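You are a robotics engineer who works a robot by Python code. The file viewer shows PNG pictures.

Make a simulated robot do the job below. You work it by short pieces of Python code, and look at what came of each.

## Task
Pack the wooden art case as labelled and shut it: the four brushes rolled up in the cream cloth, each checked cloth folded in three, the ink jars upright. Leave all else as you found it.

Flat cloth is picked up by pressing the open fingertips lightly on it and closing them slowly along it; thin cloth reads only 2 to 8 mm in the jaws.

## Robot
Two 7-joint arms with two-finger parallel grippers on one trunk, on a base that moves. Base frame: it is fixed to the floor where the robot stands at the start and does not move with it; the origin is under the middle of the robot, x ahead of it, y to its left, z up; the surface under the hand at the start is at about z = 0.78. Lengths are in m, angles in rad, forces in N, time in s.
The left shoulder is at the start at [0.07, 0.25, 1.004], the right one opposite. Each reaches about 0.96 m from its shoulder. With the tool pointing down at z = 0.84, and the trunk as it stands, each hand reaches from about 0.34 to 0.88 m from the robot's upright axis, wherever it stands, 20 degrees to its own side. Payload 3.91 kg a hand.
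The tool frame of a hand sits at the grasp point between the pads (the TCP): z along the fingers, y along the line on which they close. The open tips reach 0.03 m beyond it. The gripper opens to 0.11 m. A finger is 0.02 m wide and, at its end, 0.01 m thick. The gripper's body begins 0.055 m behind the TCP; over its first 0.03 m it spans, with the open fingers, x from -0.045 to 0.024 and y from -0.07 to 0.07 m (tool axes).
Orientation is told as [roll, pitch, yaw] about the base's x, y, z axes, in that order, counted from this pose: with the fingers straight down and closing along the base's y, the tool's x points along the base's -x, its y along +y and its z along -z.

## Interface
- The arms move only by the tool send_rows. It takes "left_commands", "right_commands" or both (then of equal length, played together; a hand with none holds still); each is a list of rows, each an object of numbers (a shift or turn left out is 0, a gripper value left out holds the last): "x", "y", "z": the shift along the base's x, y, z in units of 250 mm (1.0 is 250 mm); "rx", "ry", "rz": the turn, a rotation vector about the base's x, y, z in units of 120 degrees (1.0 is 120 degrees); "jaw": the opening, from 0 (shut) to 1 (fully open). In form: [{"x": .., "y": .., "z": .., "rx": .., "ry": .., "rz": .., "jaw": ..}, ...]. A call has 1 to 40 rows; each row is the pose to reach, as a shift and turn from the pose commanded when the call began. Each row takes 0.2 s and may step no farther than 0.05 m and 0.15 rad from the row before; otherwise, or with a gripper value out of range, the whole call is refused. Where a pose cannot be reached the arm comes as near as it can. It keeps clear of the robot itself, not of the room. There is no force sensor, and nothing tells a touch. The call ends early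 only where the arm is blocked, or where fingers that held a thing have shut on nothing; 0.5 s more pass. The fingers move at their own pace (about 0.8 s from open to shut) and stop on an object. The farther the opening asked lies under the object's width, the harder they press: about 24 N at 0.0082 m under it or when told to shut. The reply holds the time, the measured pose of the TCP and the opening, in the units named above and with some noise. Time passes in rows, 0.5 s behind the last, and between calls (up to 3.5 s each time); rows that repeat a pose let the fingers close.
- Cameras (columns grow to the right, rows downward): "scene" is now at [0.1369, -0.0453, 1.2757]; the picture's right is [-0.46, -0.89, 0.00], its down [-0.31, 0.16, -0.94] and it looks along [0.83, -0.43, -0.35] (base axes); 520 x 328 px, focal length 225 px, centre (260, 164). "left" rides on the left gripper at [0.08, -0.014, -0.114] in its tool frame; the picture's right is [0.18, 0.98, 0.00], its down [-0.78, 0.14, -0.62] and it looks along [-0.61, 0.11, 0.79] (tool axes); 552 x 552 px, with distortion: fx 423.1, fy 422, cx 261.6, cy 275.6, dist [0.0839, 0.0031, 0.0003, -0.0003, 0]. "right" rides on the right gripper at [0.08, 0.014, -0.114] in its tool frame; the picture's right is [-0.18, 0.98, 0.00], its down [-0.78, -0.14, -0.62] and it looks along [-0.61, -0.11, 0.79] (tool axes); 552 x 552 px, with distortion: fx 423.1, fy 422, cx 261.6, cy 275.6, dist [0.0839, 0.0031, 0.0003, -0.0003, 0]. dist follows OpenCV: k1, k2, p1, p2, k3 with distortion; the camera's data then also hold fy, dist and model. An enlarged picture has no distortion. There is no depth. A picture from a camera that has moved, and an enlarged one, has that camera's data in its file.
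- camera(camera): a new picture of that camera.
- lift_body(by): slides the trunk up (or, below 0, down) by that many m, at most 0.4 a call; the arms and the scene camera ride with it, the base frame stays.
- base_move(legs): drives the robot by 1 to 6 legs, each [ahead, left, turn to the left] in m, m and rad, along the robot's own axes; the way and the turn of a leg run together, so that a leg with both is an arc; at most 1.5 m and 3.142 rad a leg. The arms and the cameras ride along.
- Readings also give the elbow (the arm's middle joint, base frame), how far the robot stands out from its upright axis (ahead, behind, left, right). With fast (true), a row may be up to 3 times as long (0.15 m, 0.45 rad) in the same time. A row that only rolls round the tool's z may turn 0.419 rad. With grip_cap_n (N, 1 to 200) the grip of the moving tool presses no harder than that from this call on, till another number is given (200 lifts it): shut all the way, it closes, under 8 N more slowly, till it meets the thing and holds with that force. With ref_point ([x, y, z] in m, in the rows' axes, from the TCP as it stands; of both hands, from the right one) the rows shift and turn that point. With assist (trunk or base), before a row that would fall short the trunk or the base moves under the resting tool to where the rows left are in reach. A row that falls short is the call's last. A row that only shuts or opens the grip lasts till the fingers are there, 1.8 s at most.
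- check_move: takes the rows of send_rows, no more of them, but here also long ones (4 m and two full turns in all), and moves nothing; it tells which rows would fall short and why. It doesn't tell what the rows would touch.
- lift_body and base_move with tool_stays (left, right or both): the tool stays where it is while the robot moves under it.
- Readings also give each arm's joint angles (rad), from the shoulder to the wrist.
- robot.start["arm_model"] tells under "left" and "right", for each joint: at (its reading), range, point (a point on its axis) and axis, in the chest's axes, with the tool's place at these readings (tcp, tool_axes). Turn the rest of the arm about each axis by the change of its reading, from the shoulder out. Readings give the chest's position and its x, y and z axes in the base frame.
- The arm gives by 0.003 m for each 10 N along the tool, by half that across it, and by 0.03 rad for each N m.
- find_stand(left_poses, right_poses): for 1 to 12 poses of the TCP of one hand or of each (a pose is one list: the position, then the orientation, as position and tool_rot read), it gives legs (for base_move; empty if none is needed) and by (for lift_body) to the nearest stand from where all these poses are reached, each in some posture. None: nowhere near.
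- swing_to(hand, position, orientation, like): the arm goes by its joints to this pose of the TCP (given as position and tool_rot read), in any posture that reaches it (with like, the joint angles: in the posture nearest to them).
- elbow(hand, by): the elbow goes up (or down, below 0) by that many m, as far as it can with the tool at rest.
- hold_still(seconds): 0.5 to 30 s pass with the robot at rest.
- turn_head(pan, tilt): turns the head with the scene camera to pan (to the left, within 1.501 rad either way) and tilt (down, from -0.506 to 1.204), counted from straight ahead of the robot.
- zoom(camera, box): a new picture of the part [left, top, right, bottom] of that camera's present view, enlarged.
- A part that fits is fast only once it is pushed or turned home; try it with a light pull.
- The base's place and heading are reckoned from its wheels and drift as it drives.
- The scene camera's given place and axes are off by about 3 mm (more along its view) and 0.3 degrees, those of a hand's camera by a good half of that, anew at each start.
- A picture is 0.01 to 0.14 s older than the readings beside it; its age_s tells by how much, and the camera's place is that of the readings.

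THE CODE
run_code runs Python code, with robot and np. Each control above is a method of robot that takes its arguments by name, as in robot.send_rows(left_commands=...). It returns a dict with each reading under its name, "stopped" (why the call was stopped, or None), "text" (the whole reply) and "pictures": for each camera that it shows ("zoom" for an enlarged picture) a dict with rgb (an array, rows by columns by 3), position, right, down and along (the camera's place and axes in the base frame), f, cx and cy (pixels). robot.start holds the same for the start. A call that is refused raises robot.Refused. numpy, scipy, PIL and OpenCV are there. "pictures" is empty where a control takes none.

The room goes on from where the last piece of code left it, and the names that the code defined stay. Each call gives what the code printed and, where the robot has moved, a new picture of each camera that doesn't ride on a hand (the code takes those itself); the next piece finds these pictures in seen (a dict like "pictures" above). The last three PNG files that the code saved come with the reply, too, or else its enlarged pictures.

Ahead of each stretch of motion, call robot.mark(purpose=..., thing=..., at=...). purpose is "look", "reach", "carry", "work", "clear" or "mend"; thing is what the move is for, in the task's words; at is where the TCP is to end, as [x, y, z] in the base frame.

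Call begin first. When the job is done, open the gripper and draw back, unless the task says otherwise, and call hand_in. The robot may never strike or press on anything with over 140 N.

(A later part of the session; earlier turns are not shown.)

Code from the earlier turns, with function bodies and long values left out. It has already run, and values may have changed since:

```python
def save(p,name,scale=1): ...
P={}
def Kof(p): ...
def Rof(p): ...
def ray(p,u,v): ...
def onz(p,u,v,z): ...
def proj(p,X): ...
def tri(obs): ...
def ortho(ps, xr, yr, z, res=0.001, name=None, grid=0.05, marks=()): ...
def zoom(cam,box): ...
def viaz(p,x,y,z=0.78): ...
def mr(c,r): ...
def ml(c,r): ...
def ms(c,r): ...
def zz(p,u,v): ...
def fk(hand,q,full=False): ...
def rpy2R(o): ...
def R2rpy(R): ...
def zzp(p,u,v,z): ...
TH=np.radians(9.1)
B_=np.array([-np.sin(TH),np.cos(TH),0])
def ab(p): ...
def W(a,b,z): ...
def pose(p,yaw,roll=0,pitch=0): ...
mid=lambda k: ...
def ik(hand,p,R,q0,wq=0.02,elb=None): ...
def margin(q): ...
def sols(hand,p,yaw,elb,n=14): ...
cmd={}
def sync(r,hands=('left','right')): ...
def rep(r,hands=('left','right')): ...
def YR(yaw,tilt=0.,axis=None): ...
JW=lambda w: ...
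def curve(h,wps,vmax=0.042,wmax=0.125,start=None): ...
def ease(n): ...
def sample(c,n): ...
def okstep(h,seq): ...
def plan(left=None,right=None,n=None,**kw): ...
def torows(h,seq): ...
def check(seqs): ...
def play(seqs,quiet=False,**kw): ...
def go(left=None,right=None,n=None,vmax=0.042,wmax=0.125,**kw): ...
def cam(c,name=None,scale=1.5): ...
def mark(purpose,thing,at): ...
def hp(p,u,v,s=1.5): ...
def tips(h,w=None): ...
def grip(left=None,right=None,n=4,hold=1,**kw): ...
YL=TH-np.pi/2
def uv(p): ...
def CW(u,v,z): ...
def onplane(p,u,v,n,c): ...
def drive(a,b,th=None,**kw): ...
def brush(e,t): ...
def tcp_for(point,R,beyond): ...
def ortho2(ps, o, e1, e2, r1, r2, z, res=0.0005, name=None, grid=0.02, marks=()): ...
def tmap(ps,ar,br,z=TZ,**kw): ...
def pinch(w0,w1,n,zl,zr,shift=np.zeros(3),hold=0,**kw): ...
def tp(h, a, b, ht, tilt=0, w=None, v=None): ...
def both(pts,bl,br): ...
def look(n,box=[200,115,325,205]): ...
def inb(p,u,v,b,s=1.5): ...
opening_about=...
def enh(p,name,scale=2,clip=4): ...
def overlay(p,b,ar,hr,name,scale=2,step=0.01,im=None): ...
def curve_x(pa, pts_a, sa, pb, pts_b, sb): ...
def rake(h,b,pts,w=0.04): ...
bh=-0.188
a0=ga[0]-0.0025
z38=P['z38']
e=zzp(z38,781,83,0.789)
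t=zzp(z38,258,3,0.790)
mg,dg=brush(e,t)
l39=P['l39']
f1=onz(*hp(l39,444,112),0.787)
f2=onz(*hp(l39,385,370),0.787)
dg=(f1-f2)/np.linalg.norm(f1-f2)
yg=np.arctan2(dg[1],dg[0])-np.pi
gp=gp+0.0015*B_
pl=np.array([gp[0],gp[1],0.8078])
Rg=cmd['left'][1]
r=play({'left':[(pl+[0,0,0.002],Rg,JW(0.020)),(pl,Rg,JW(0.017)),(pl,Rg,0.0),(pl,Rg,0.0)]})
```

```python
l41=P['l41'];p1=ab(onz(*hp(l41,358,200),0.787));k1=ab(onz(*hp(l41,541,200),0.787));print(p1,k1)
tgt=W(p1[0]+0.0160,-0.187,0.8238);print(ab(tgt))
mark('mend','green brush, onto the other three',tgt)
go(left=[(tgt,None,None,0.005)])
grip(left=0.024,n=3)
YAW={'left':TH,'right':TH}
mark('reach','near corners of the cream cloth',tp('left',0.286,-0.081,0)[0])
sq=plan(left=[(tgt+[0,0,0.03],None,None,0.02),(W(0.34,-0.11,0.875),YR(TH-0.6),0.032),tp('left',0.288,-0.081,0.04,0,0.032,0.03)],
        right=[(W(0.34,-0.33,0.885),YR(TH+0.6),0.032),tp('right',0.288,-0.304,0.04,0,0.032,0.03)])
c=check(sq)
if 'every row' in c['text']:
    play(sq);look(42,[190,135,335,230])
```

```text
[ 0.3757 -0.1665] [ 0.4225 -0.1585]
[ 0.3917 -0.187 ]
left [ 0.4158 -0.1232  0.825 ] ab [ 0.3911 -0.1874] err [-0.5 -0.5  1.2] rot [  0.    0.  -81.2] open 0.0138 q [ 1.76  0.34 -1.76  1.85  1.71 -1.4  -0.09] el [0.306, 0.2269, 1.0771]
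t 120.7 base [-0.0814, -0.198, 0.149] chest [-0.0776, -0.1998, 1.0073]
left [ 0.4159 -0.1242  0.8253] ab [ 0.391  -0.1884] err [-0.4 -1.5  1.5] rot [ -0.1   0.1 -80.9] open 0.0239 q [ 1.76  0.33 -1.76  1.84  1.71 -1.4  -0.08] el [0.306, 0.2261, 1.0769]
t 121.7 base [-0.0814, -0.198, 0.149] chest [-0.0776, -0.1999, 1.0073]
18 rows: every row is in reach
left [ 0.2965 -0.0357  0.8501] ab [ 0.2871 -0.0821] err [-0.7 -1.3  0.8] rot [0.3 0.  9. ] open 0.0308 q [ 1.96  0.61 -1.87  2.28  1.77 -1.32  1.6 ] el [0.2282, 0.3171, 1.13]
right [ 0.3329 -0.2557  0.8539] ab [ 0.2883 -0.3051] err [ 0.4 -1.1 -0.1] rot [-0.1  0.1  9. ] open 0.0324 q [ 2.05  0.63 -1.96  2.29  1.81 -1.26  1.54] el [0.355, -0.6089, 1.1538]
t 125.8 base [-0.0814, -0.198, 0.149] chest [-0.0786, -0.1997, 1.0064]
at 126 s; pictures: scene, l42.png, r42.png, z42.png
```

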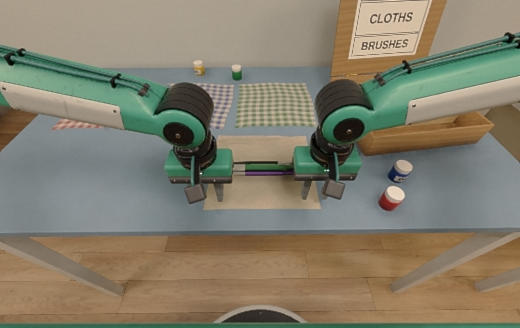

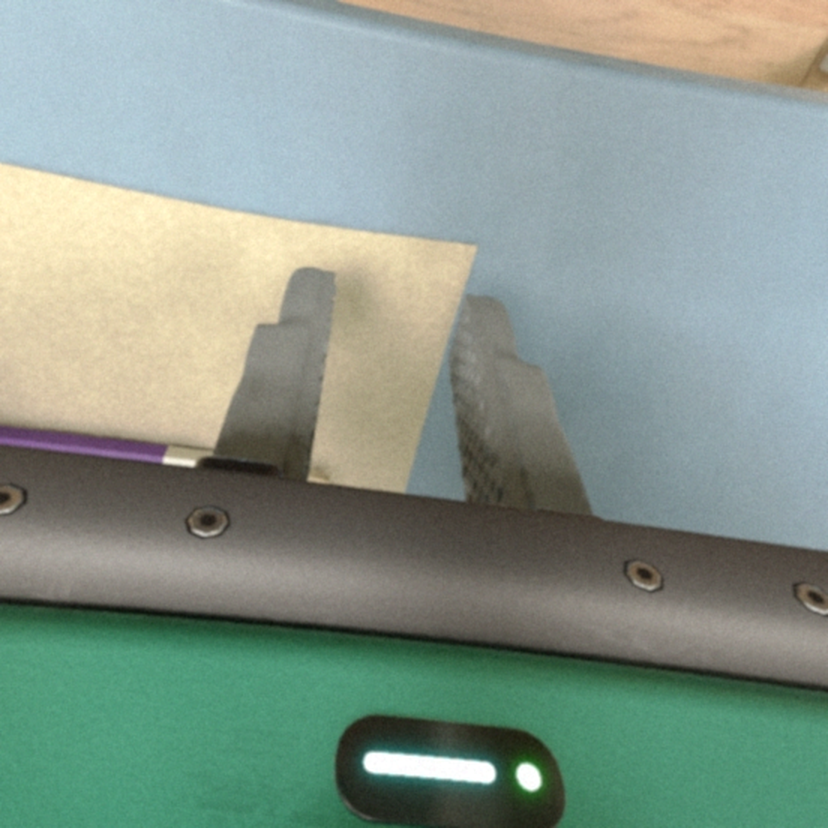

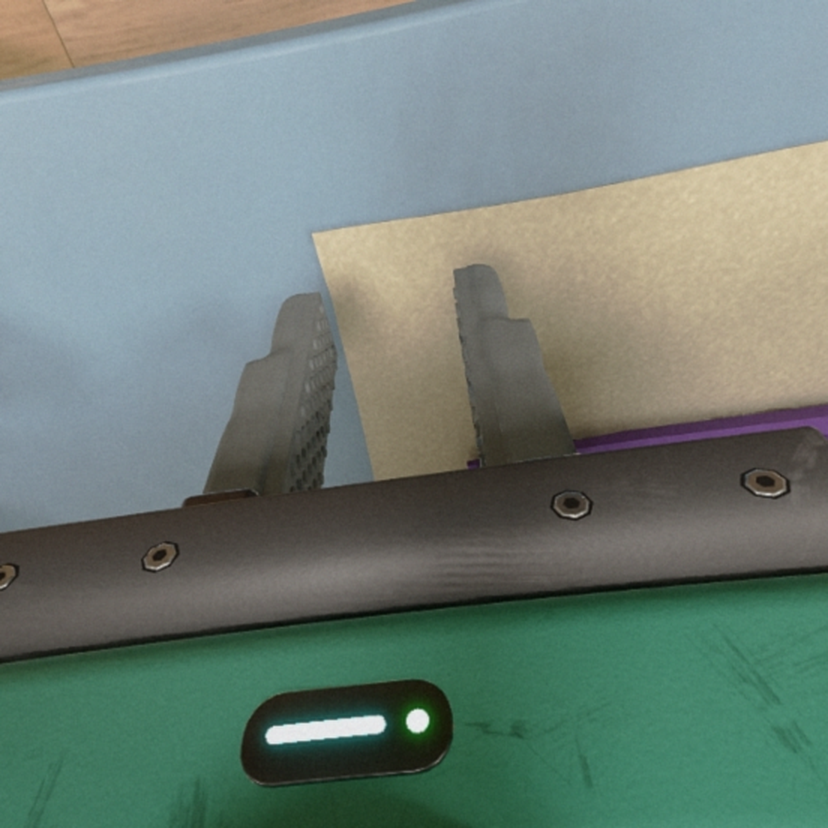

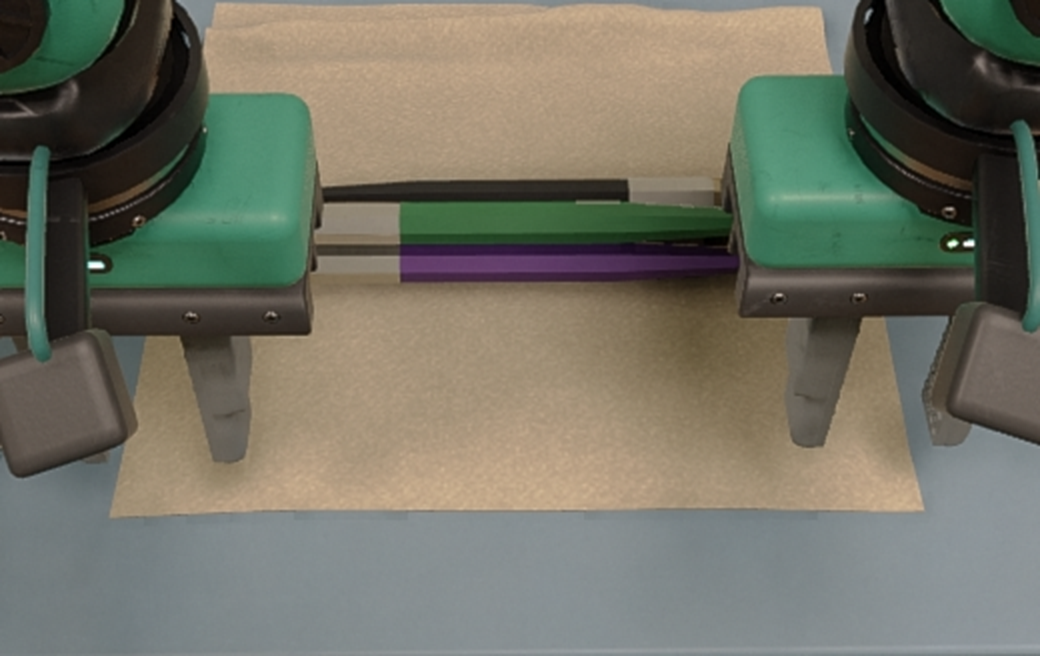

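```python
cl=ab(onz(*hp(P['l42'],476,245),0.7795));cr=ab(onz(*hp(P['r42'],312,234),0.7835));print(cl,cr)
al,ar=cl[0]+0.005,cr[0]+0.005
bl=cl[1]-0.007-0.016+0.001;br_=cr[1]+0.007+0.016+0.001
r=go(left=[tp('left',al,bl,0.008,0,0.032,0.015),tp('left',al,bl,-0.002,0,0.032,0.004)],right=[tp('right',ar,br_,0.008,0,0.032,0.015),tp('right',ar,br_,-0.002,0,0.032,0.004)])
look(43,[190,135,335,230])
```

```text
[ 0.2803 -0.0574] [ 0.2783 -0.3279]
left [ 0.2936 -0.034   0.81  ] ab [ 0.2845 -0.08  ] err [-0.7 -0.7  2.7] rot [ 0.3 -0.1  9. ] open 0.0308 q [ 1.9   0.6  -1.94  2.3   1.66 -1.26  1.64] el [0.2391, 0.3139, 1.1118]
right [ 0.3278 -0.2567  0.8129] ab [ 0.2831 -0.3053] err [ 0.  -1.4  0.9] rot [-0.1  0.   9.1] open 0.0324 q [ 1.99  0.61 -2.02  2.31  1.69 -1.2   1.6 ] el [0.367, -0.6, 1.1371]
t 127.2 base [-0.0814, -0.198, 0.149] chest [-0.0788, -0.1995, 1.0081]
at 127 s; pictures: scene, l43.png, r43.png, z43.png
```

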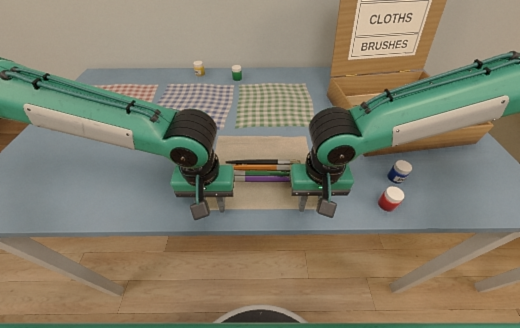

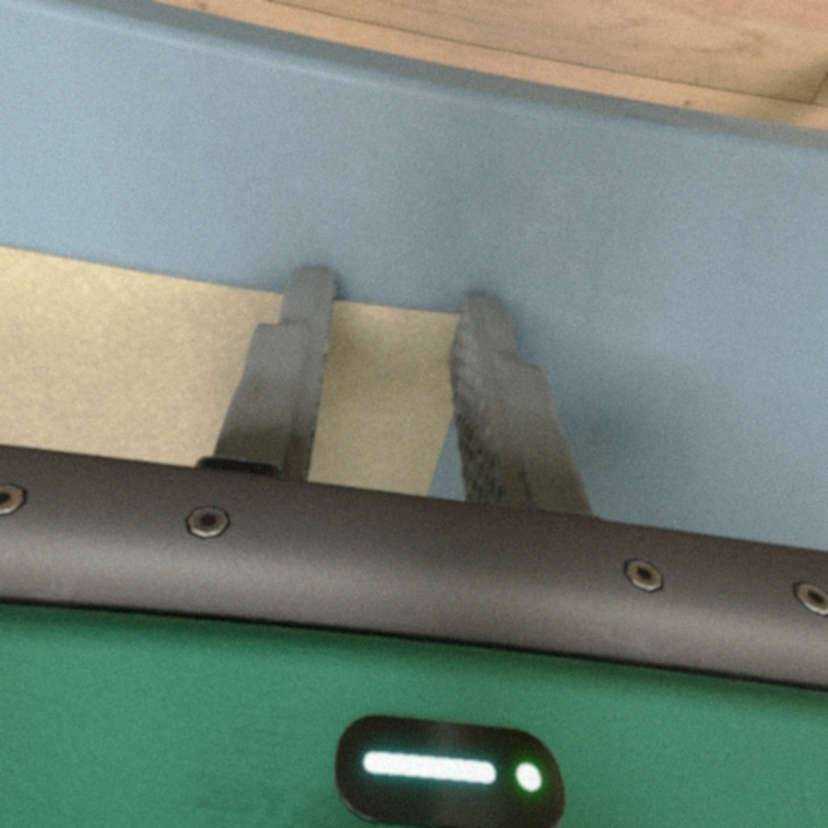

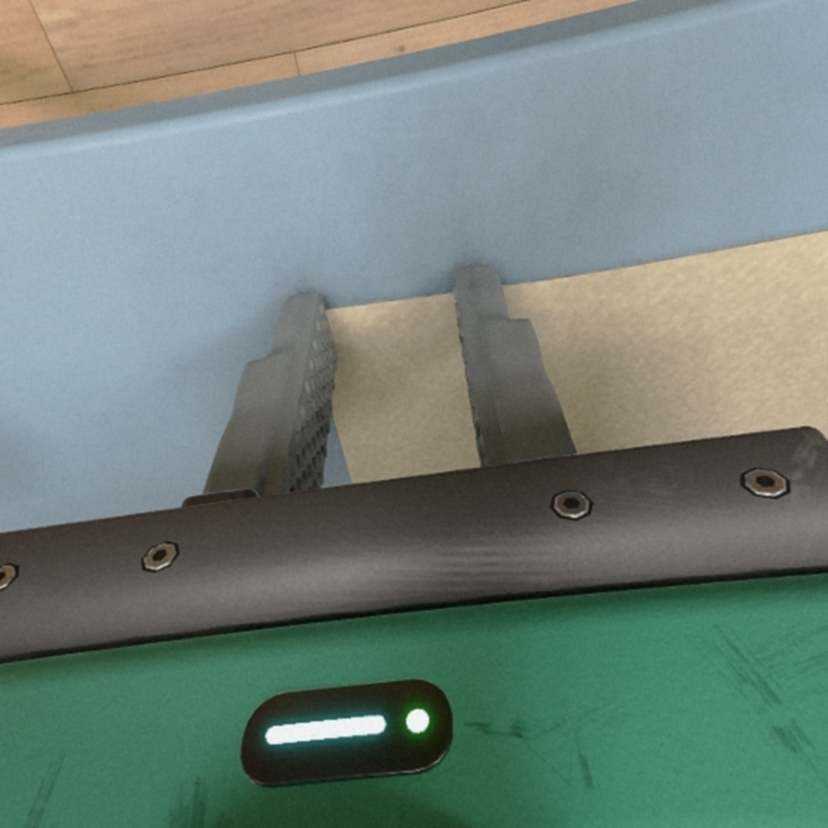

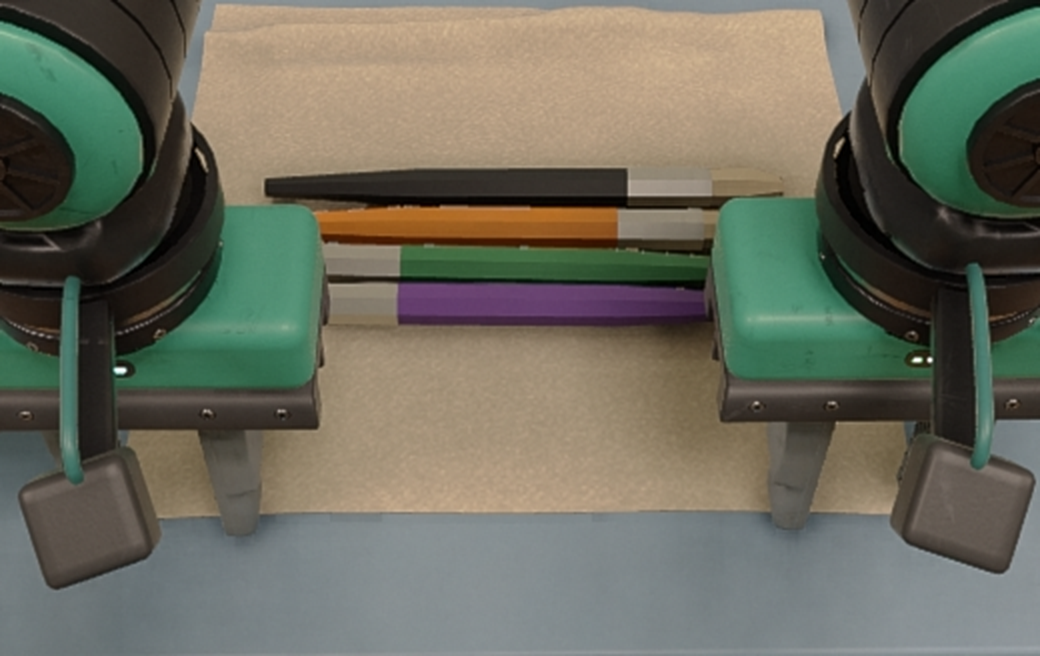

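```python
def pinch2(w0,n,zl,zr,sl,sr,hold=1):
    seqs={}
    for h,zq,sh in (('left',zl,sl),('right',zr,sr)):
        if zq is None: continue
        p,R,j=cmd[h];p=p.copy();p[2]=zq
        s=[(p.copy(),R,JW(w0))]
        for i in range(1,n+1):
            w=w0*(1-i/n);f=min(1,(w0-w)/(w0-0.005))
            s.append((p+sh*f,R,JW(w)))
        seqs[h]=s+[s[-1]]*hold
    return play(seqs)
mark('work','cream cloth, rolled over the brushes',tp('left',0.42,bl-0.013,0.02,-45)[0])
r=pinch2(0.032,8,0.8072,0.8105,-0.013*B_,0.013*B_)
bl-=0.013;br_+=0.013
go(left=[tp('left',al+0.004,bl,0.028,-5,None,0.01)],right=[tp('right',ar+0.004,br_,0.028,-5,None,0.01)])
look(44,[190,135,335,230])
```

```text
left [ 0.2954 -0.0464  0.8098] ab [ 0.2843 -0.0925] err [-0.9 -0.3  2.6] rot [ 0.2 -0.3  9. ] open 0.0071 q [ 1.9   0.56 -1.93  2.28  1.66 -1.26  1.66] el [0.2479, 0.3031, 1.1119]
right [ 0.3256 -0.2446  0.8128] ab [ 0.2828 -0.293 ] err [-0.1 -2.2  2.3] rot [-0.4 -0.2  8.9] open 0.0069 q [ 1.98  0.57 -2.01  2.3   1.7  -1.2   1.62] el [0.3731, -0.585, 1.1382]
t 129.6 base [-0.0814, -0.198, 0.149] chest [-0.079, -0.1996, 1.0079]
left [ 0.3029 -0.0464  0.8373] ab [ 0.2917 -0.0937] err [ 0.  -1.3  0.1] rot [0.2 5.2 9. ] open 0.0071 q [ 1.91  0.58 -1.87  2.21  1.83 -1.32  1.56] el [0.2429, 0.307, 1.1179]
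right [ 0.3328 -0.2432  0.8418] ab [ 0.2901 -0.2928] err [ 0.5 -1.8 -0.1] rot [0.  5.2 9.1] open 0.0069 q [ 2.    0.59 -1.95  2.23  1.87 -1.26  1.5 ] el [0.3679, -0.5941, 1.1421]
t 131.8 base [-0.0814, -0.198, 0.149] chest [-0.0783, -0.1995, 1.0079]
at 132 s; pictures: scene, l44.png, r44.png, z44.png
```

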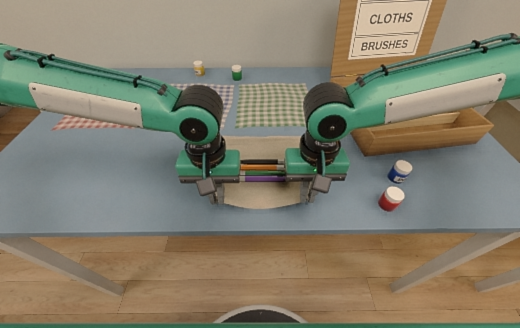

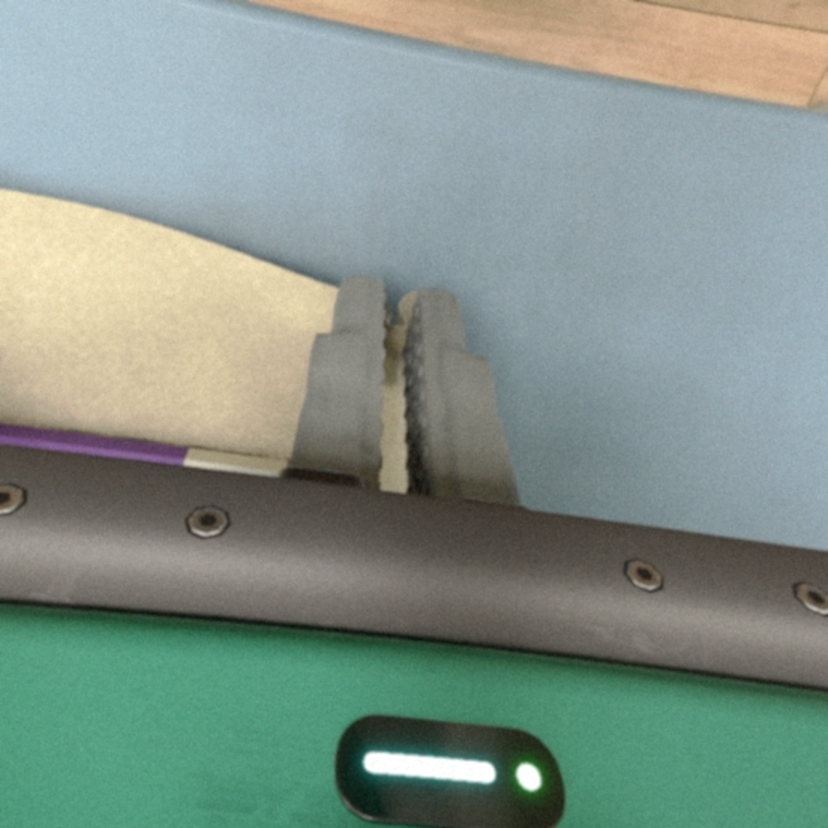

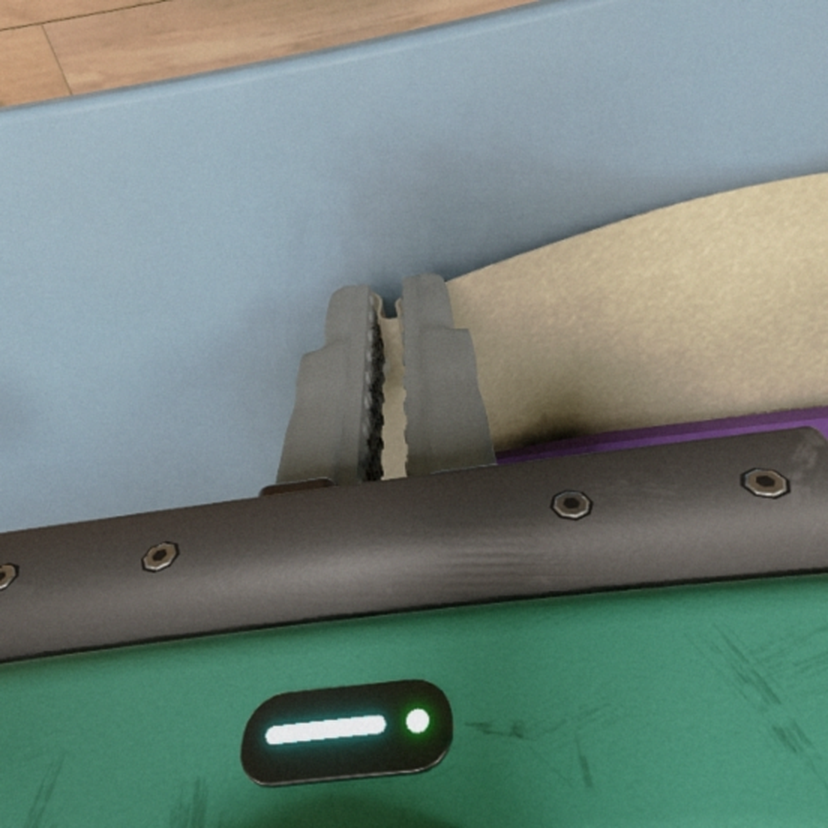

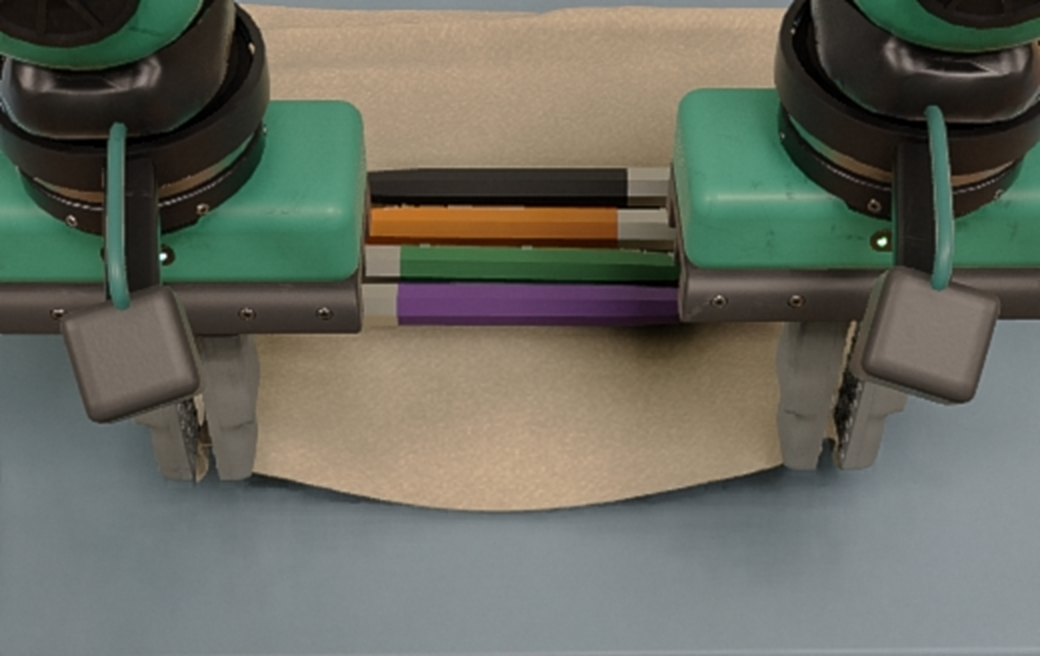

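```python
z44=P['z44']
for nm,v in (('purple',303),('green',263),('orange',226),('black',186)): print(nm,ab(zzp(z44,520,v,0.790)))
bl+=0.0045;br_-=0.0045
sq=plan(**both([(0.312,0.058,-15,None,0.012),(0.345,0.078,-28,None,0.010)],bl,br_));
full=plan(**both([(0.312,0.058,-15,None,0.012),(0.345,0.078,-28,None,0.010),(0.40,0.06,-45),(0.435,0.012,-55)],bl,br_));c=check(full)
if 'every row' in c['text']:
    play(sq);look(45,[190,135,335,230])
```

```text
purple [ 0.3602 -0.1935]
green [ 0.3787 -0.1937]
orange [ 0.3965 -0.194 ]
black [ 0.4166 -0.1942]
13 rows: every row is in reach
left [ 0.368  -0.0316  0.884 ] ab [ 0.3584 -0.0894] err [-0.5 -1.6  0.2] rot [ 0.3 28.1  9.1] open 0.0071 q [ 1.85  0.53 -1.8   1.8   2.24 -1.61  1.21] el [0.259, 0.2942, 1.1012]
right [ 0.4015 -0.236   0.8883] ab [ 0.3591 -0.2965] err [ 0.2 -1.1 -0.2] rot [-0.4 28.1  9. ] open 0.0069 q [ 1.92  0.54 -1.88  1.8   2.28 -1.58  1.14] el [0.384, -0.572, 1.1221]
t 134.1 base [-0.0814, -0.198, 0.149] chest [-0.0777, -0.1994, 1.0075]
at 134 s; pictures: scene, l45.png, r45.png, z45.png
```

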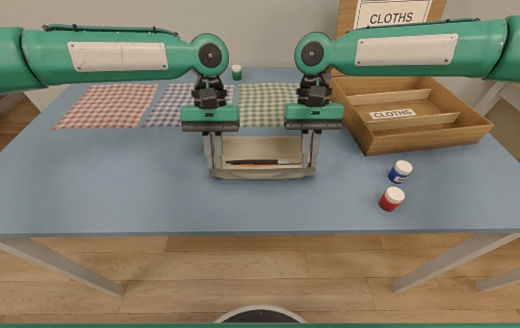

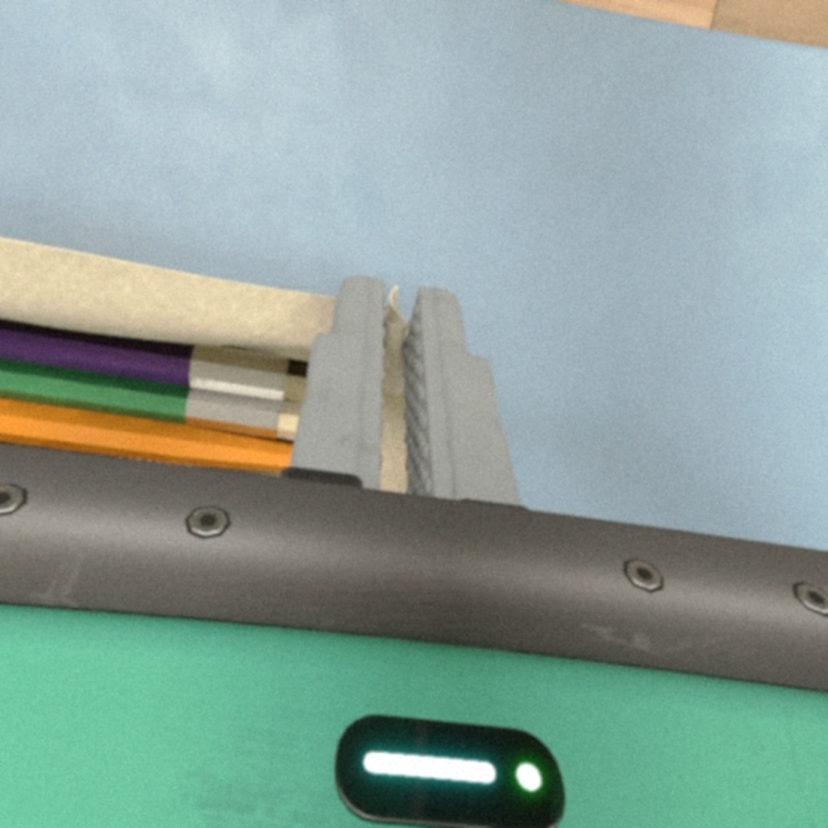

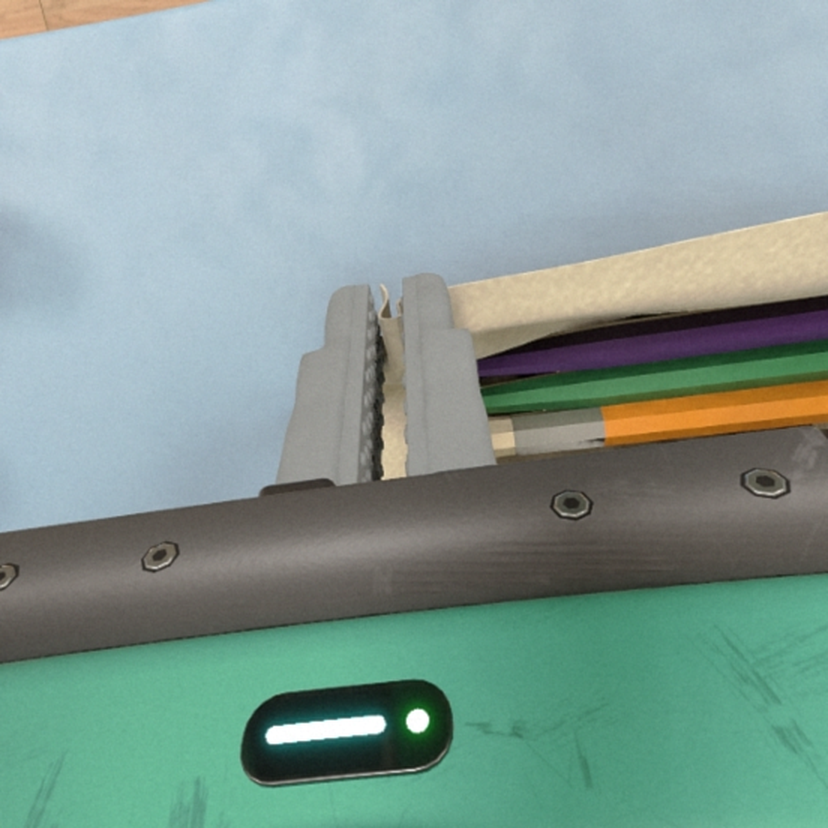

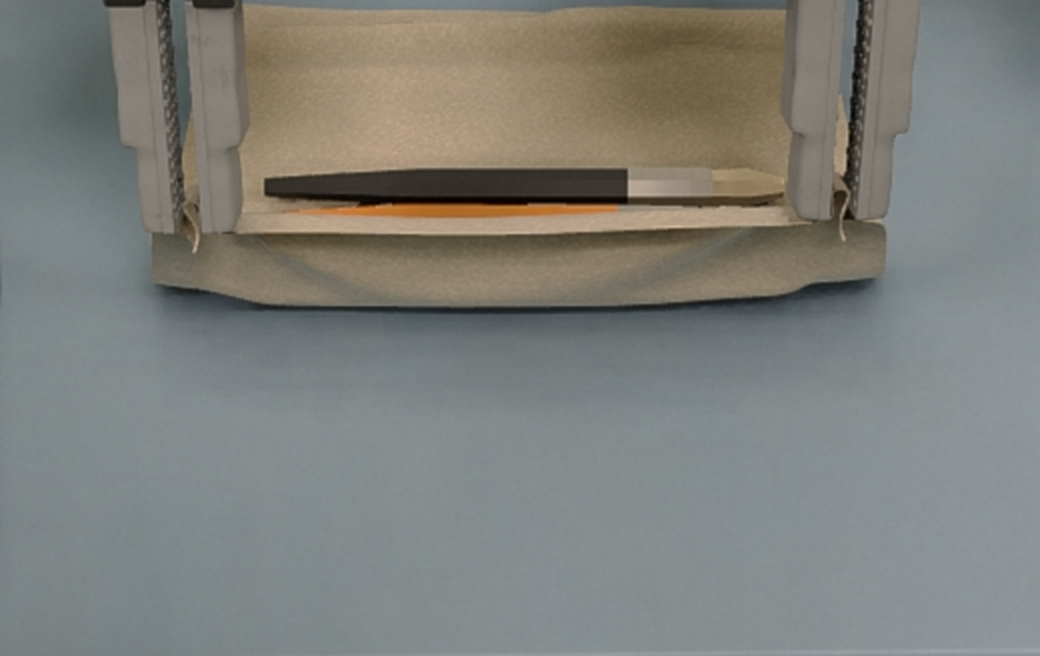

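```python
for th_ in (-65,-75,-85):
    check(plan(**both([(0.37,0.088,-45),(0.41,0.065,(th_-45)/2),(0.437,0.03,th_)],bl,br_)))
go(**both([(0.358,0.088,-38,None,0.006),(0.376,0.090,-48,None,0.007)],bl,br_))
look(46,[190,125,335,220])
```

```text
7 rows: left hand would fall short: row 7 (row 7: joint 5, 6 at its end (1 is at the shoulder); short by 0.006 m and 0.017 rad; the last pose is in reach with the trunk moved by 0.05 m; with assist the robot looks for a place from which the rows are in reach)
right hand would fall short: row 7 (row 7: joint 5, 6 at its end (1 is at the shoulder); short by 0.008 m and 0.035 rad; the last pose is in reach with the trunk moved by 0.05 m; with assist the robot looks for a place from which the rows are in reach)
8 rows: left hand would fall short: row 6, 7, 8 (row 6: joint 5, 6 at its end (1 is at the shoulder); short by 0.008 m and 0.052 rad; no clear posture reaches the last pose from here; it does with the base 0.1 m ahead and 0.0 to the left; it does with the tool turned by [0.035, -0.262, 0.0] rad about the base axes; with assist the robot looks for a place from which the rows are in reach)
right hand would fall short: row 6, 7, 8 (row 6: joint 5, 6 at its end (1 is at the shoulder); short by 0.011 m and 0.052 rad; no clear posture reaches the last pose from here; it does with the base 0.1 m ahead and 0.0 to the left; it does with the tool turned by [0.07, -0.175, -0.175] rad about the base axes; with assist the robot looks for a place from which the rows are in reach)
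9 rows: left hand would fall short: row 6, 7, 8, 9 (row 6: joint 5, 6 at its end (1 is at the shoulder); short by 0.01 m and 0.07 rad; no clear posture reaches the last pose from here; it does with the base 0.1 m ahead and 0.0 to the left and the trunk moved by 0.15; it does with the tool turned by [-0.052, 0.0, 0.524] rad about the base axes; with assist the robot looks for a place from which the rows are in reach)
right hand would fall short: row 6, 7, 8, 9 (row 6: joint 5, 6 at its end (1 is at the shoulder); short by 0.011 m and 0.07 rad; no clear posture reaches the last pose from here; it does with the base 0.1 m ahead and 0.0 to the left and the trunk moved by 0.15; it does with the tool turned by [0.052, 0.0, -0.524] rad about the base axes; with assist the robot looks for a place from which the rows are in reach)
left [ 0.4067 -0.0251  0.8899] ab [ 0.3976 -0.0891] err [-0.5 -1.3  0.5] rot [-0.2 48.   8.9] open 0.0071 q [ 1.76  0.44 -1.82  1.48  2.47 -1.86  1.07] el [0.2877, 0.262, 1.0711]
right [ 0.4398 -0.2304  0.8937] ab [ 0.3978 -0.2971] err [-0.2 -1.7 -0.4] rot [ 0.2 47.9  9.3] open 0.0069 q [ 1.81  0.44 -1.89  1.48  2.51 -1.85  1.01] el [0.4049, -0.5321, 1.09]
t 136.1 base [-0.0814, -0.198, 0.149] chest [-0.0773, -0.1994, 1.0067]
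at 136 s; pictures: scene, l46.png, r46.png, z46.png
```

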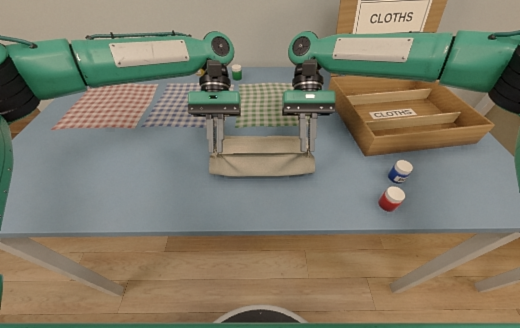

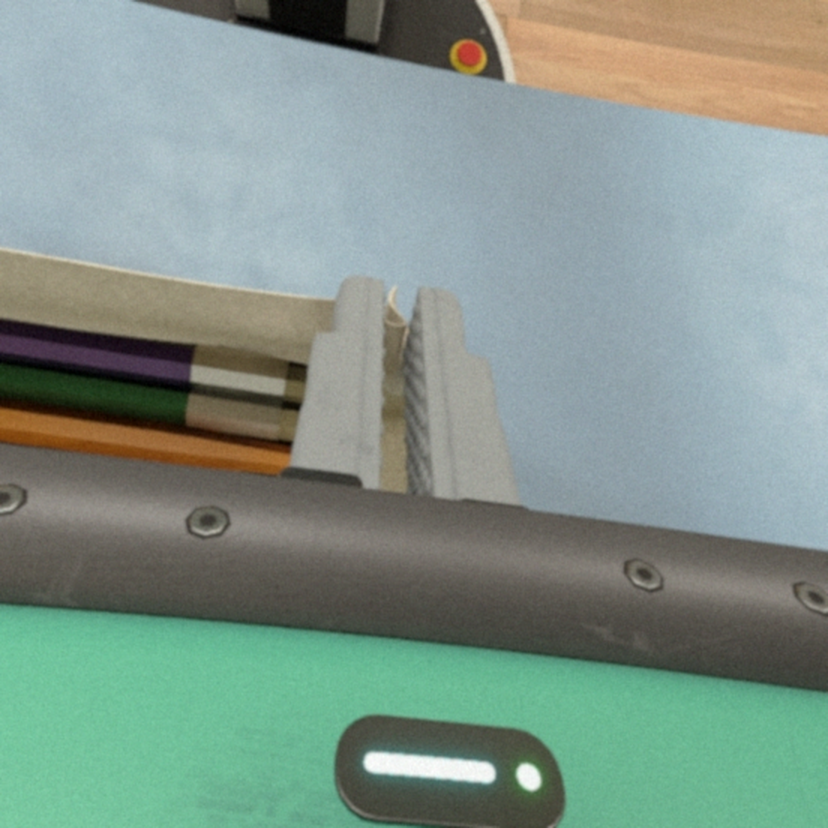

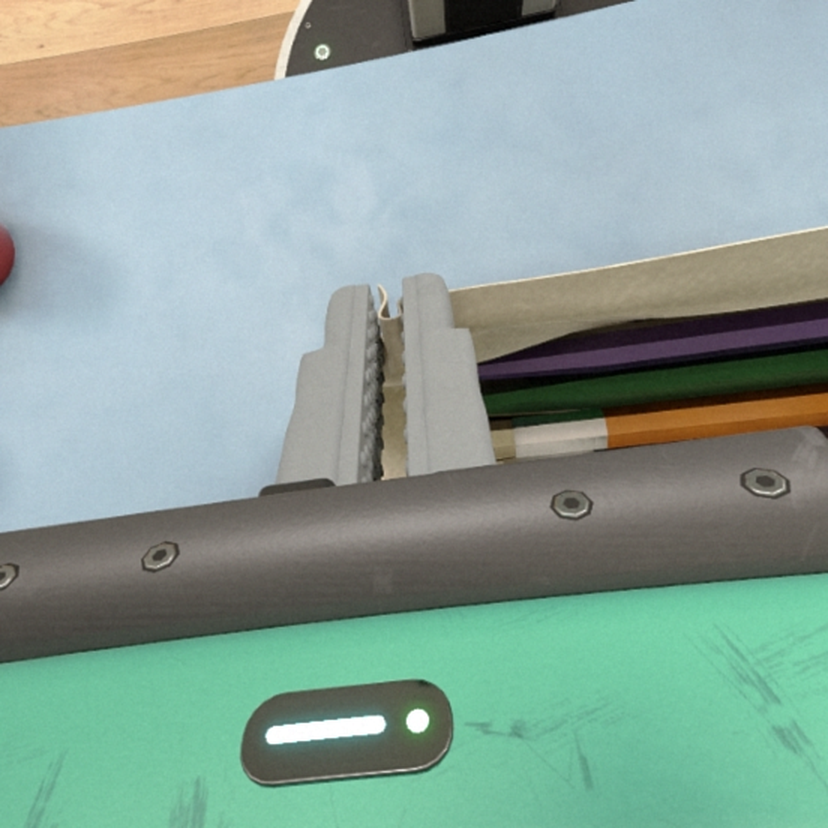

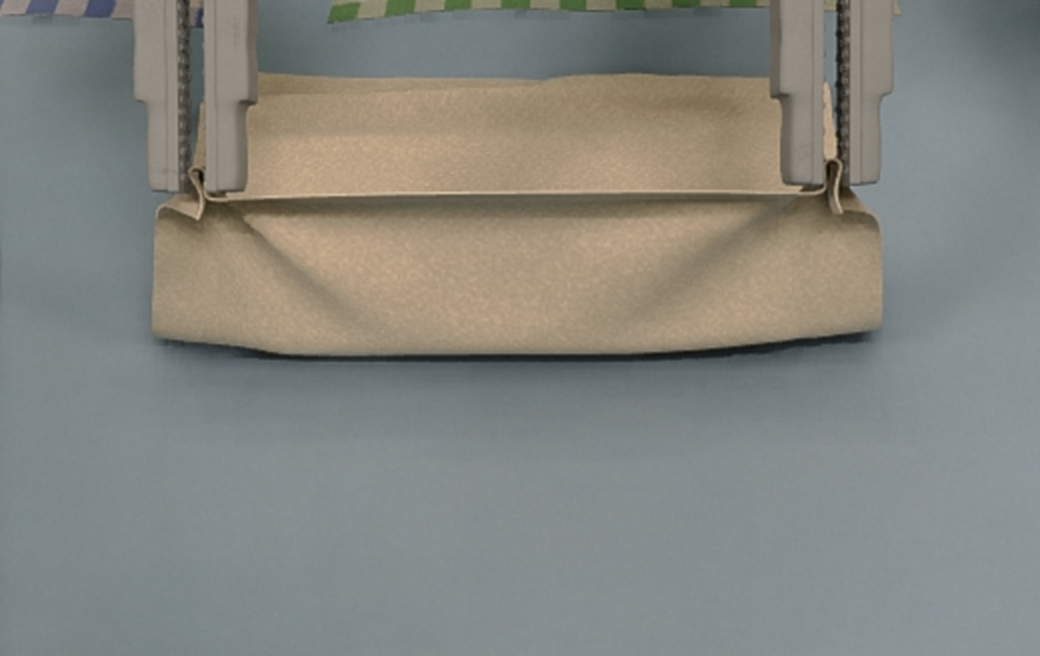

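```python
l43=P['l43'];l46=P['l46'];r46=P['r46'];l45=P['l45'];r45=P['r45']
bp=ab(zzp(z44,398,303,0.795))[1];bg=ab(zzp(z44,400,263,0.795))[1];bo=ab(zzp(z44,617,226,0.795))[1];print(bp,bg,bo)
for nm,p,u,v,b_ in (('purple44',P['l44'],185,457,bp),('purple45',l45,190,365,bp),('green45',l45,187,403,bg),('orange45',r45,604,425,bo),('purple46',l46,191,366,bp),('green46',l46,187,409,bg),('orange46',r46,607,430,bo)):
    print(nm,inb(p,u,v,b_))
z46=P['z46'];print('near silhouette',[ (h_,ab(zzp(z46,520,354,0.782+h_))[0]) for h_ in (0.003,0.01,0.02)],'far edge',ab(zzp(z46,400,78,0.783)))
```

```text
-0.15 -0.15 -0.2299
purple44 [0.356 0.007]
purple45 [0.371 0.017]
green45 [0.384 0.016]
orange45 [ 0.399 -0.004]
purple46 [0.381 0.023]
green46 [0.395 0.017]
orange46 [0.401 0.001]
near silhouette [(0.003, np.float64(0.372)), (0.01, np.float64(0.3666)), (0.02, np.float64(0.3588))] far edge [ 0.5248 -0.1438]
at 136 s; pictures: none, as the robot has not moved
```

```python
sq=plan(**both([(0.402,0.076,-52,None,0.008),(0.425,0.053,-56,None,0.008),(0.437,0.030,-58,None,0.008)],bl,br_));c=check(sq)
if 'every row' in c['text']:
    play(sq);look(47,[200,125,325,205])
```

```text
13 rows: every row is in reach
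left [ 0.4702 -0.0152  0.8251] ab [ 0.4619 -0.0894] err [-0.3 -1.5 -0.1] rot [ 0.1 57.8  9.3] open 0.0071 q [ 1.67  0.25 -2.    1.08  2.56 -2.    0.82] el [0.3229, 0.198, 1.0362]
right [ 0.5037 -0.2197  0.8293] ab [ 0.4626 -0.2966] err [ 0.4 -1.2 -0.6] rot [ 0.  58.1  9.2] open 0.0069 q [ 1.71  0.24 -2.07  1.08  2.6  -2.    0.76] el [0.4231, -0.4562, 1.0509]
t 139.2 base [-0.0814, -0.198, 0.149] chest [-0.0769, -0.1993, 1.0066]
at 139 s; pictures: scene, l47.png, r47.png, z47.png
```

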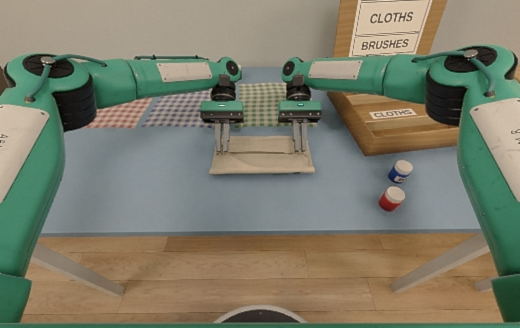

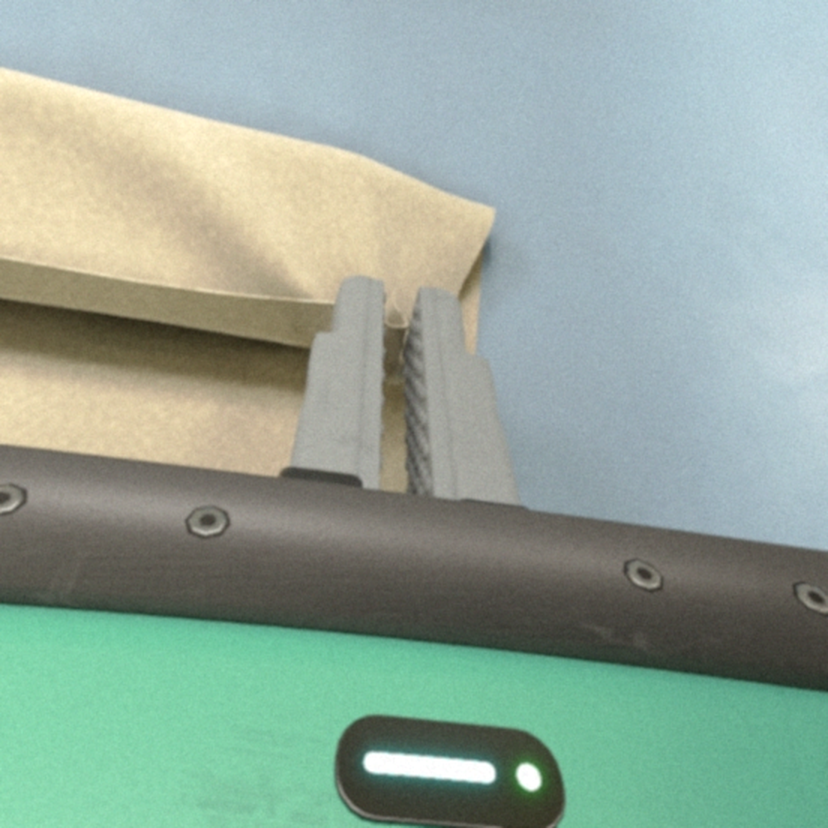

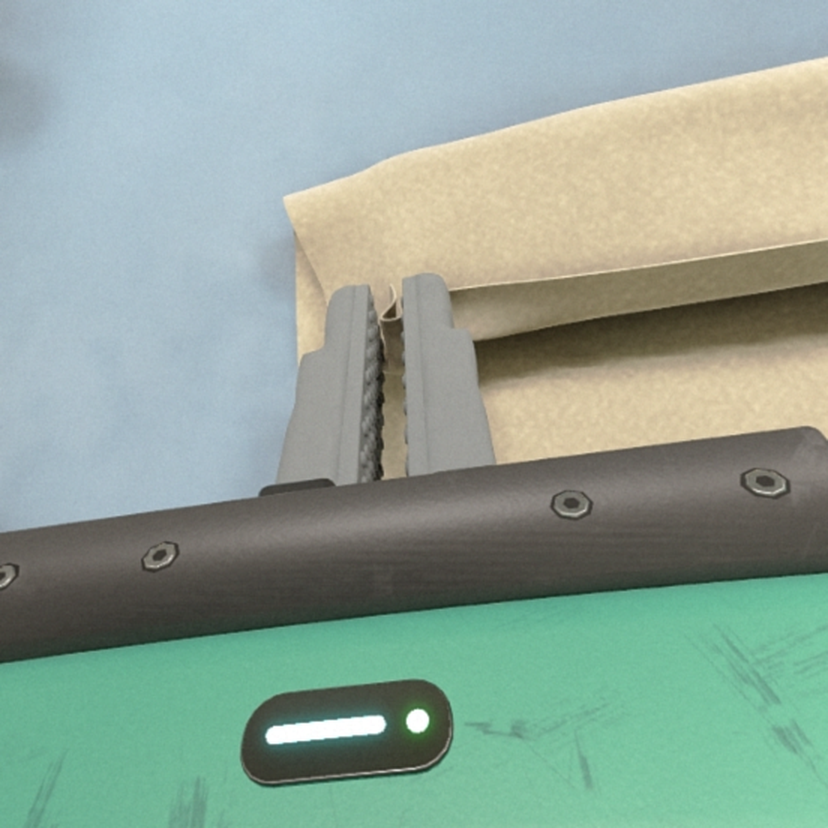

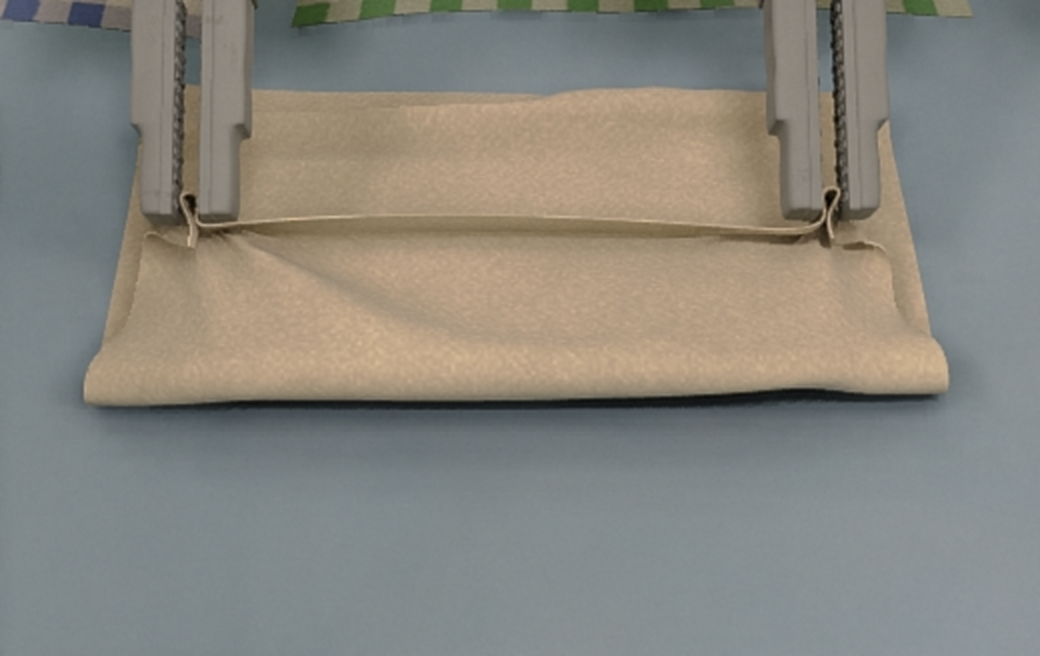

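```python
mark('clear','cream cloth',tp('left',0.52,-0.08,0.06,0)[0])
play({'left':opening_about('left',0.006,0.026,3,-B_),'right':opening_about('right',0.006,0.026,3,B_)},quiet=True)
cam('left','l48');cam('right','r48');a=zoom('scene',[200,125,325,205]);save(a,'a.png',2)
go(left=[tp('left',0.462,bl+0.010,0.042,-50,None,0.012),tp('left',0.51,-0.080,0.055,0,0.032,0.025)],right=[tp('right',0.462,br_-0.010,0.042,-50,None,0.012),tp('right',0.51,-0.302,0.055,0,0.032,0.025)])
look(49,[200,115,325,195])
```

```text
left [5.159e-01 3.000e-04 8.641e-01] ab [ 0.5095 -0.0813] err [-0.3 -1.4 -0.2] rot [0.1 0.1 9.1] open 0.0322 q [ 2.    0.43 -2.05  1.59  1.96 -1.29  1.02] el [0.2639, 0.2591, 1.151]
right [ 0.5515 -0.2188  0.8683] ab [ 0.51   -0.3033] err [ 0.2 -1.3 -0.7] rot [-0.1  0.1  9.1] open 0.032 q [ 2.05  0.42 -2.12  1.59  2.02 -1.25  0.97] el [0.379, -0.5309, 1.169]
t 143.1 base [-0.0814, -0.198, 0.149] chest [-0.0773, -0.1993, 1.007]
at 143 s; pictures: scene, l49.png, r49.png, z49.png
```

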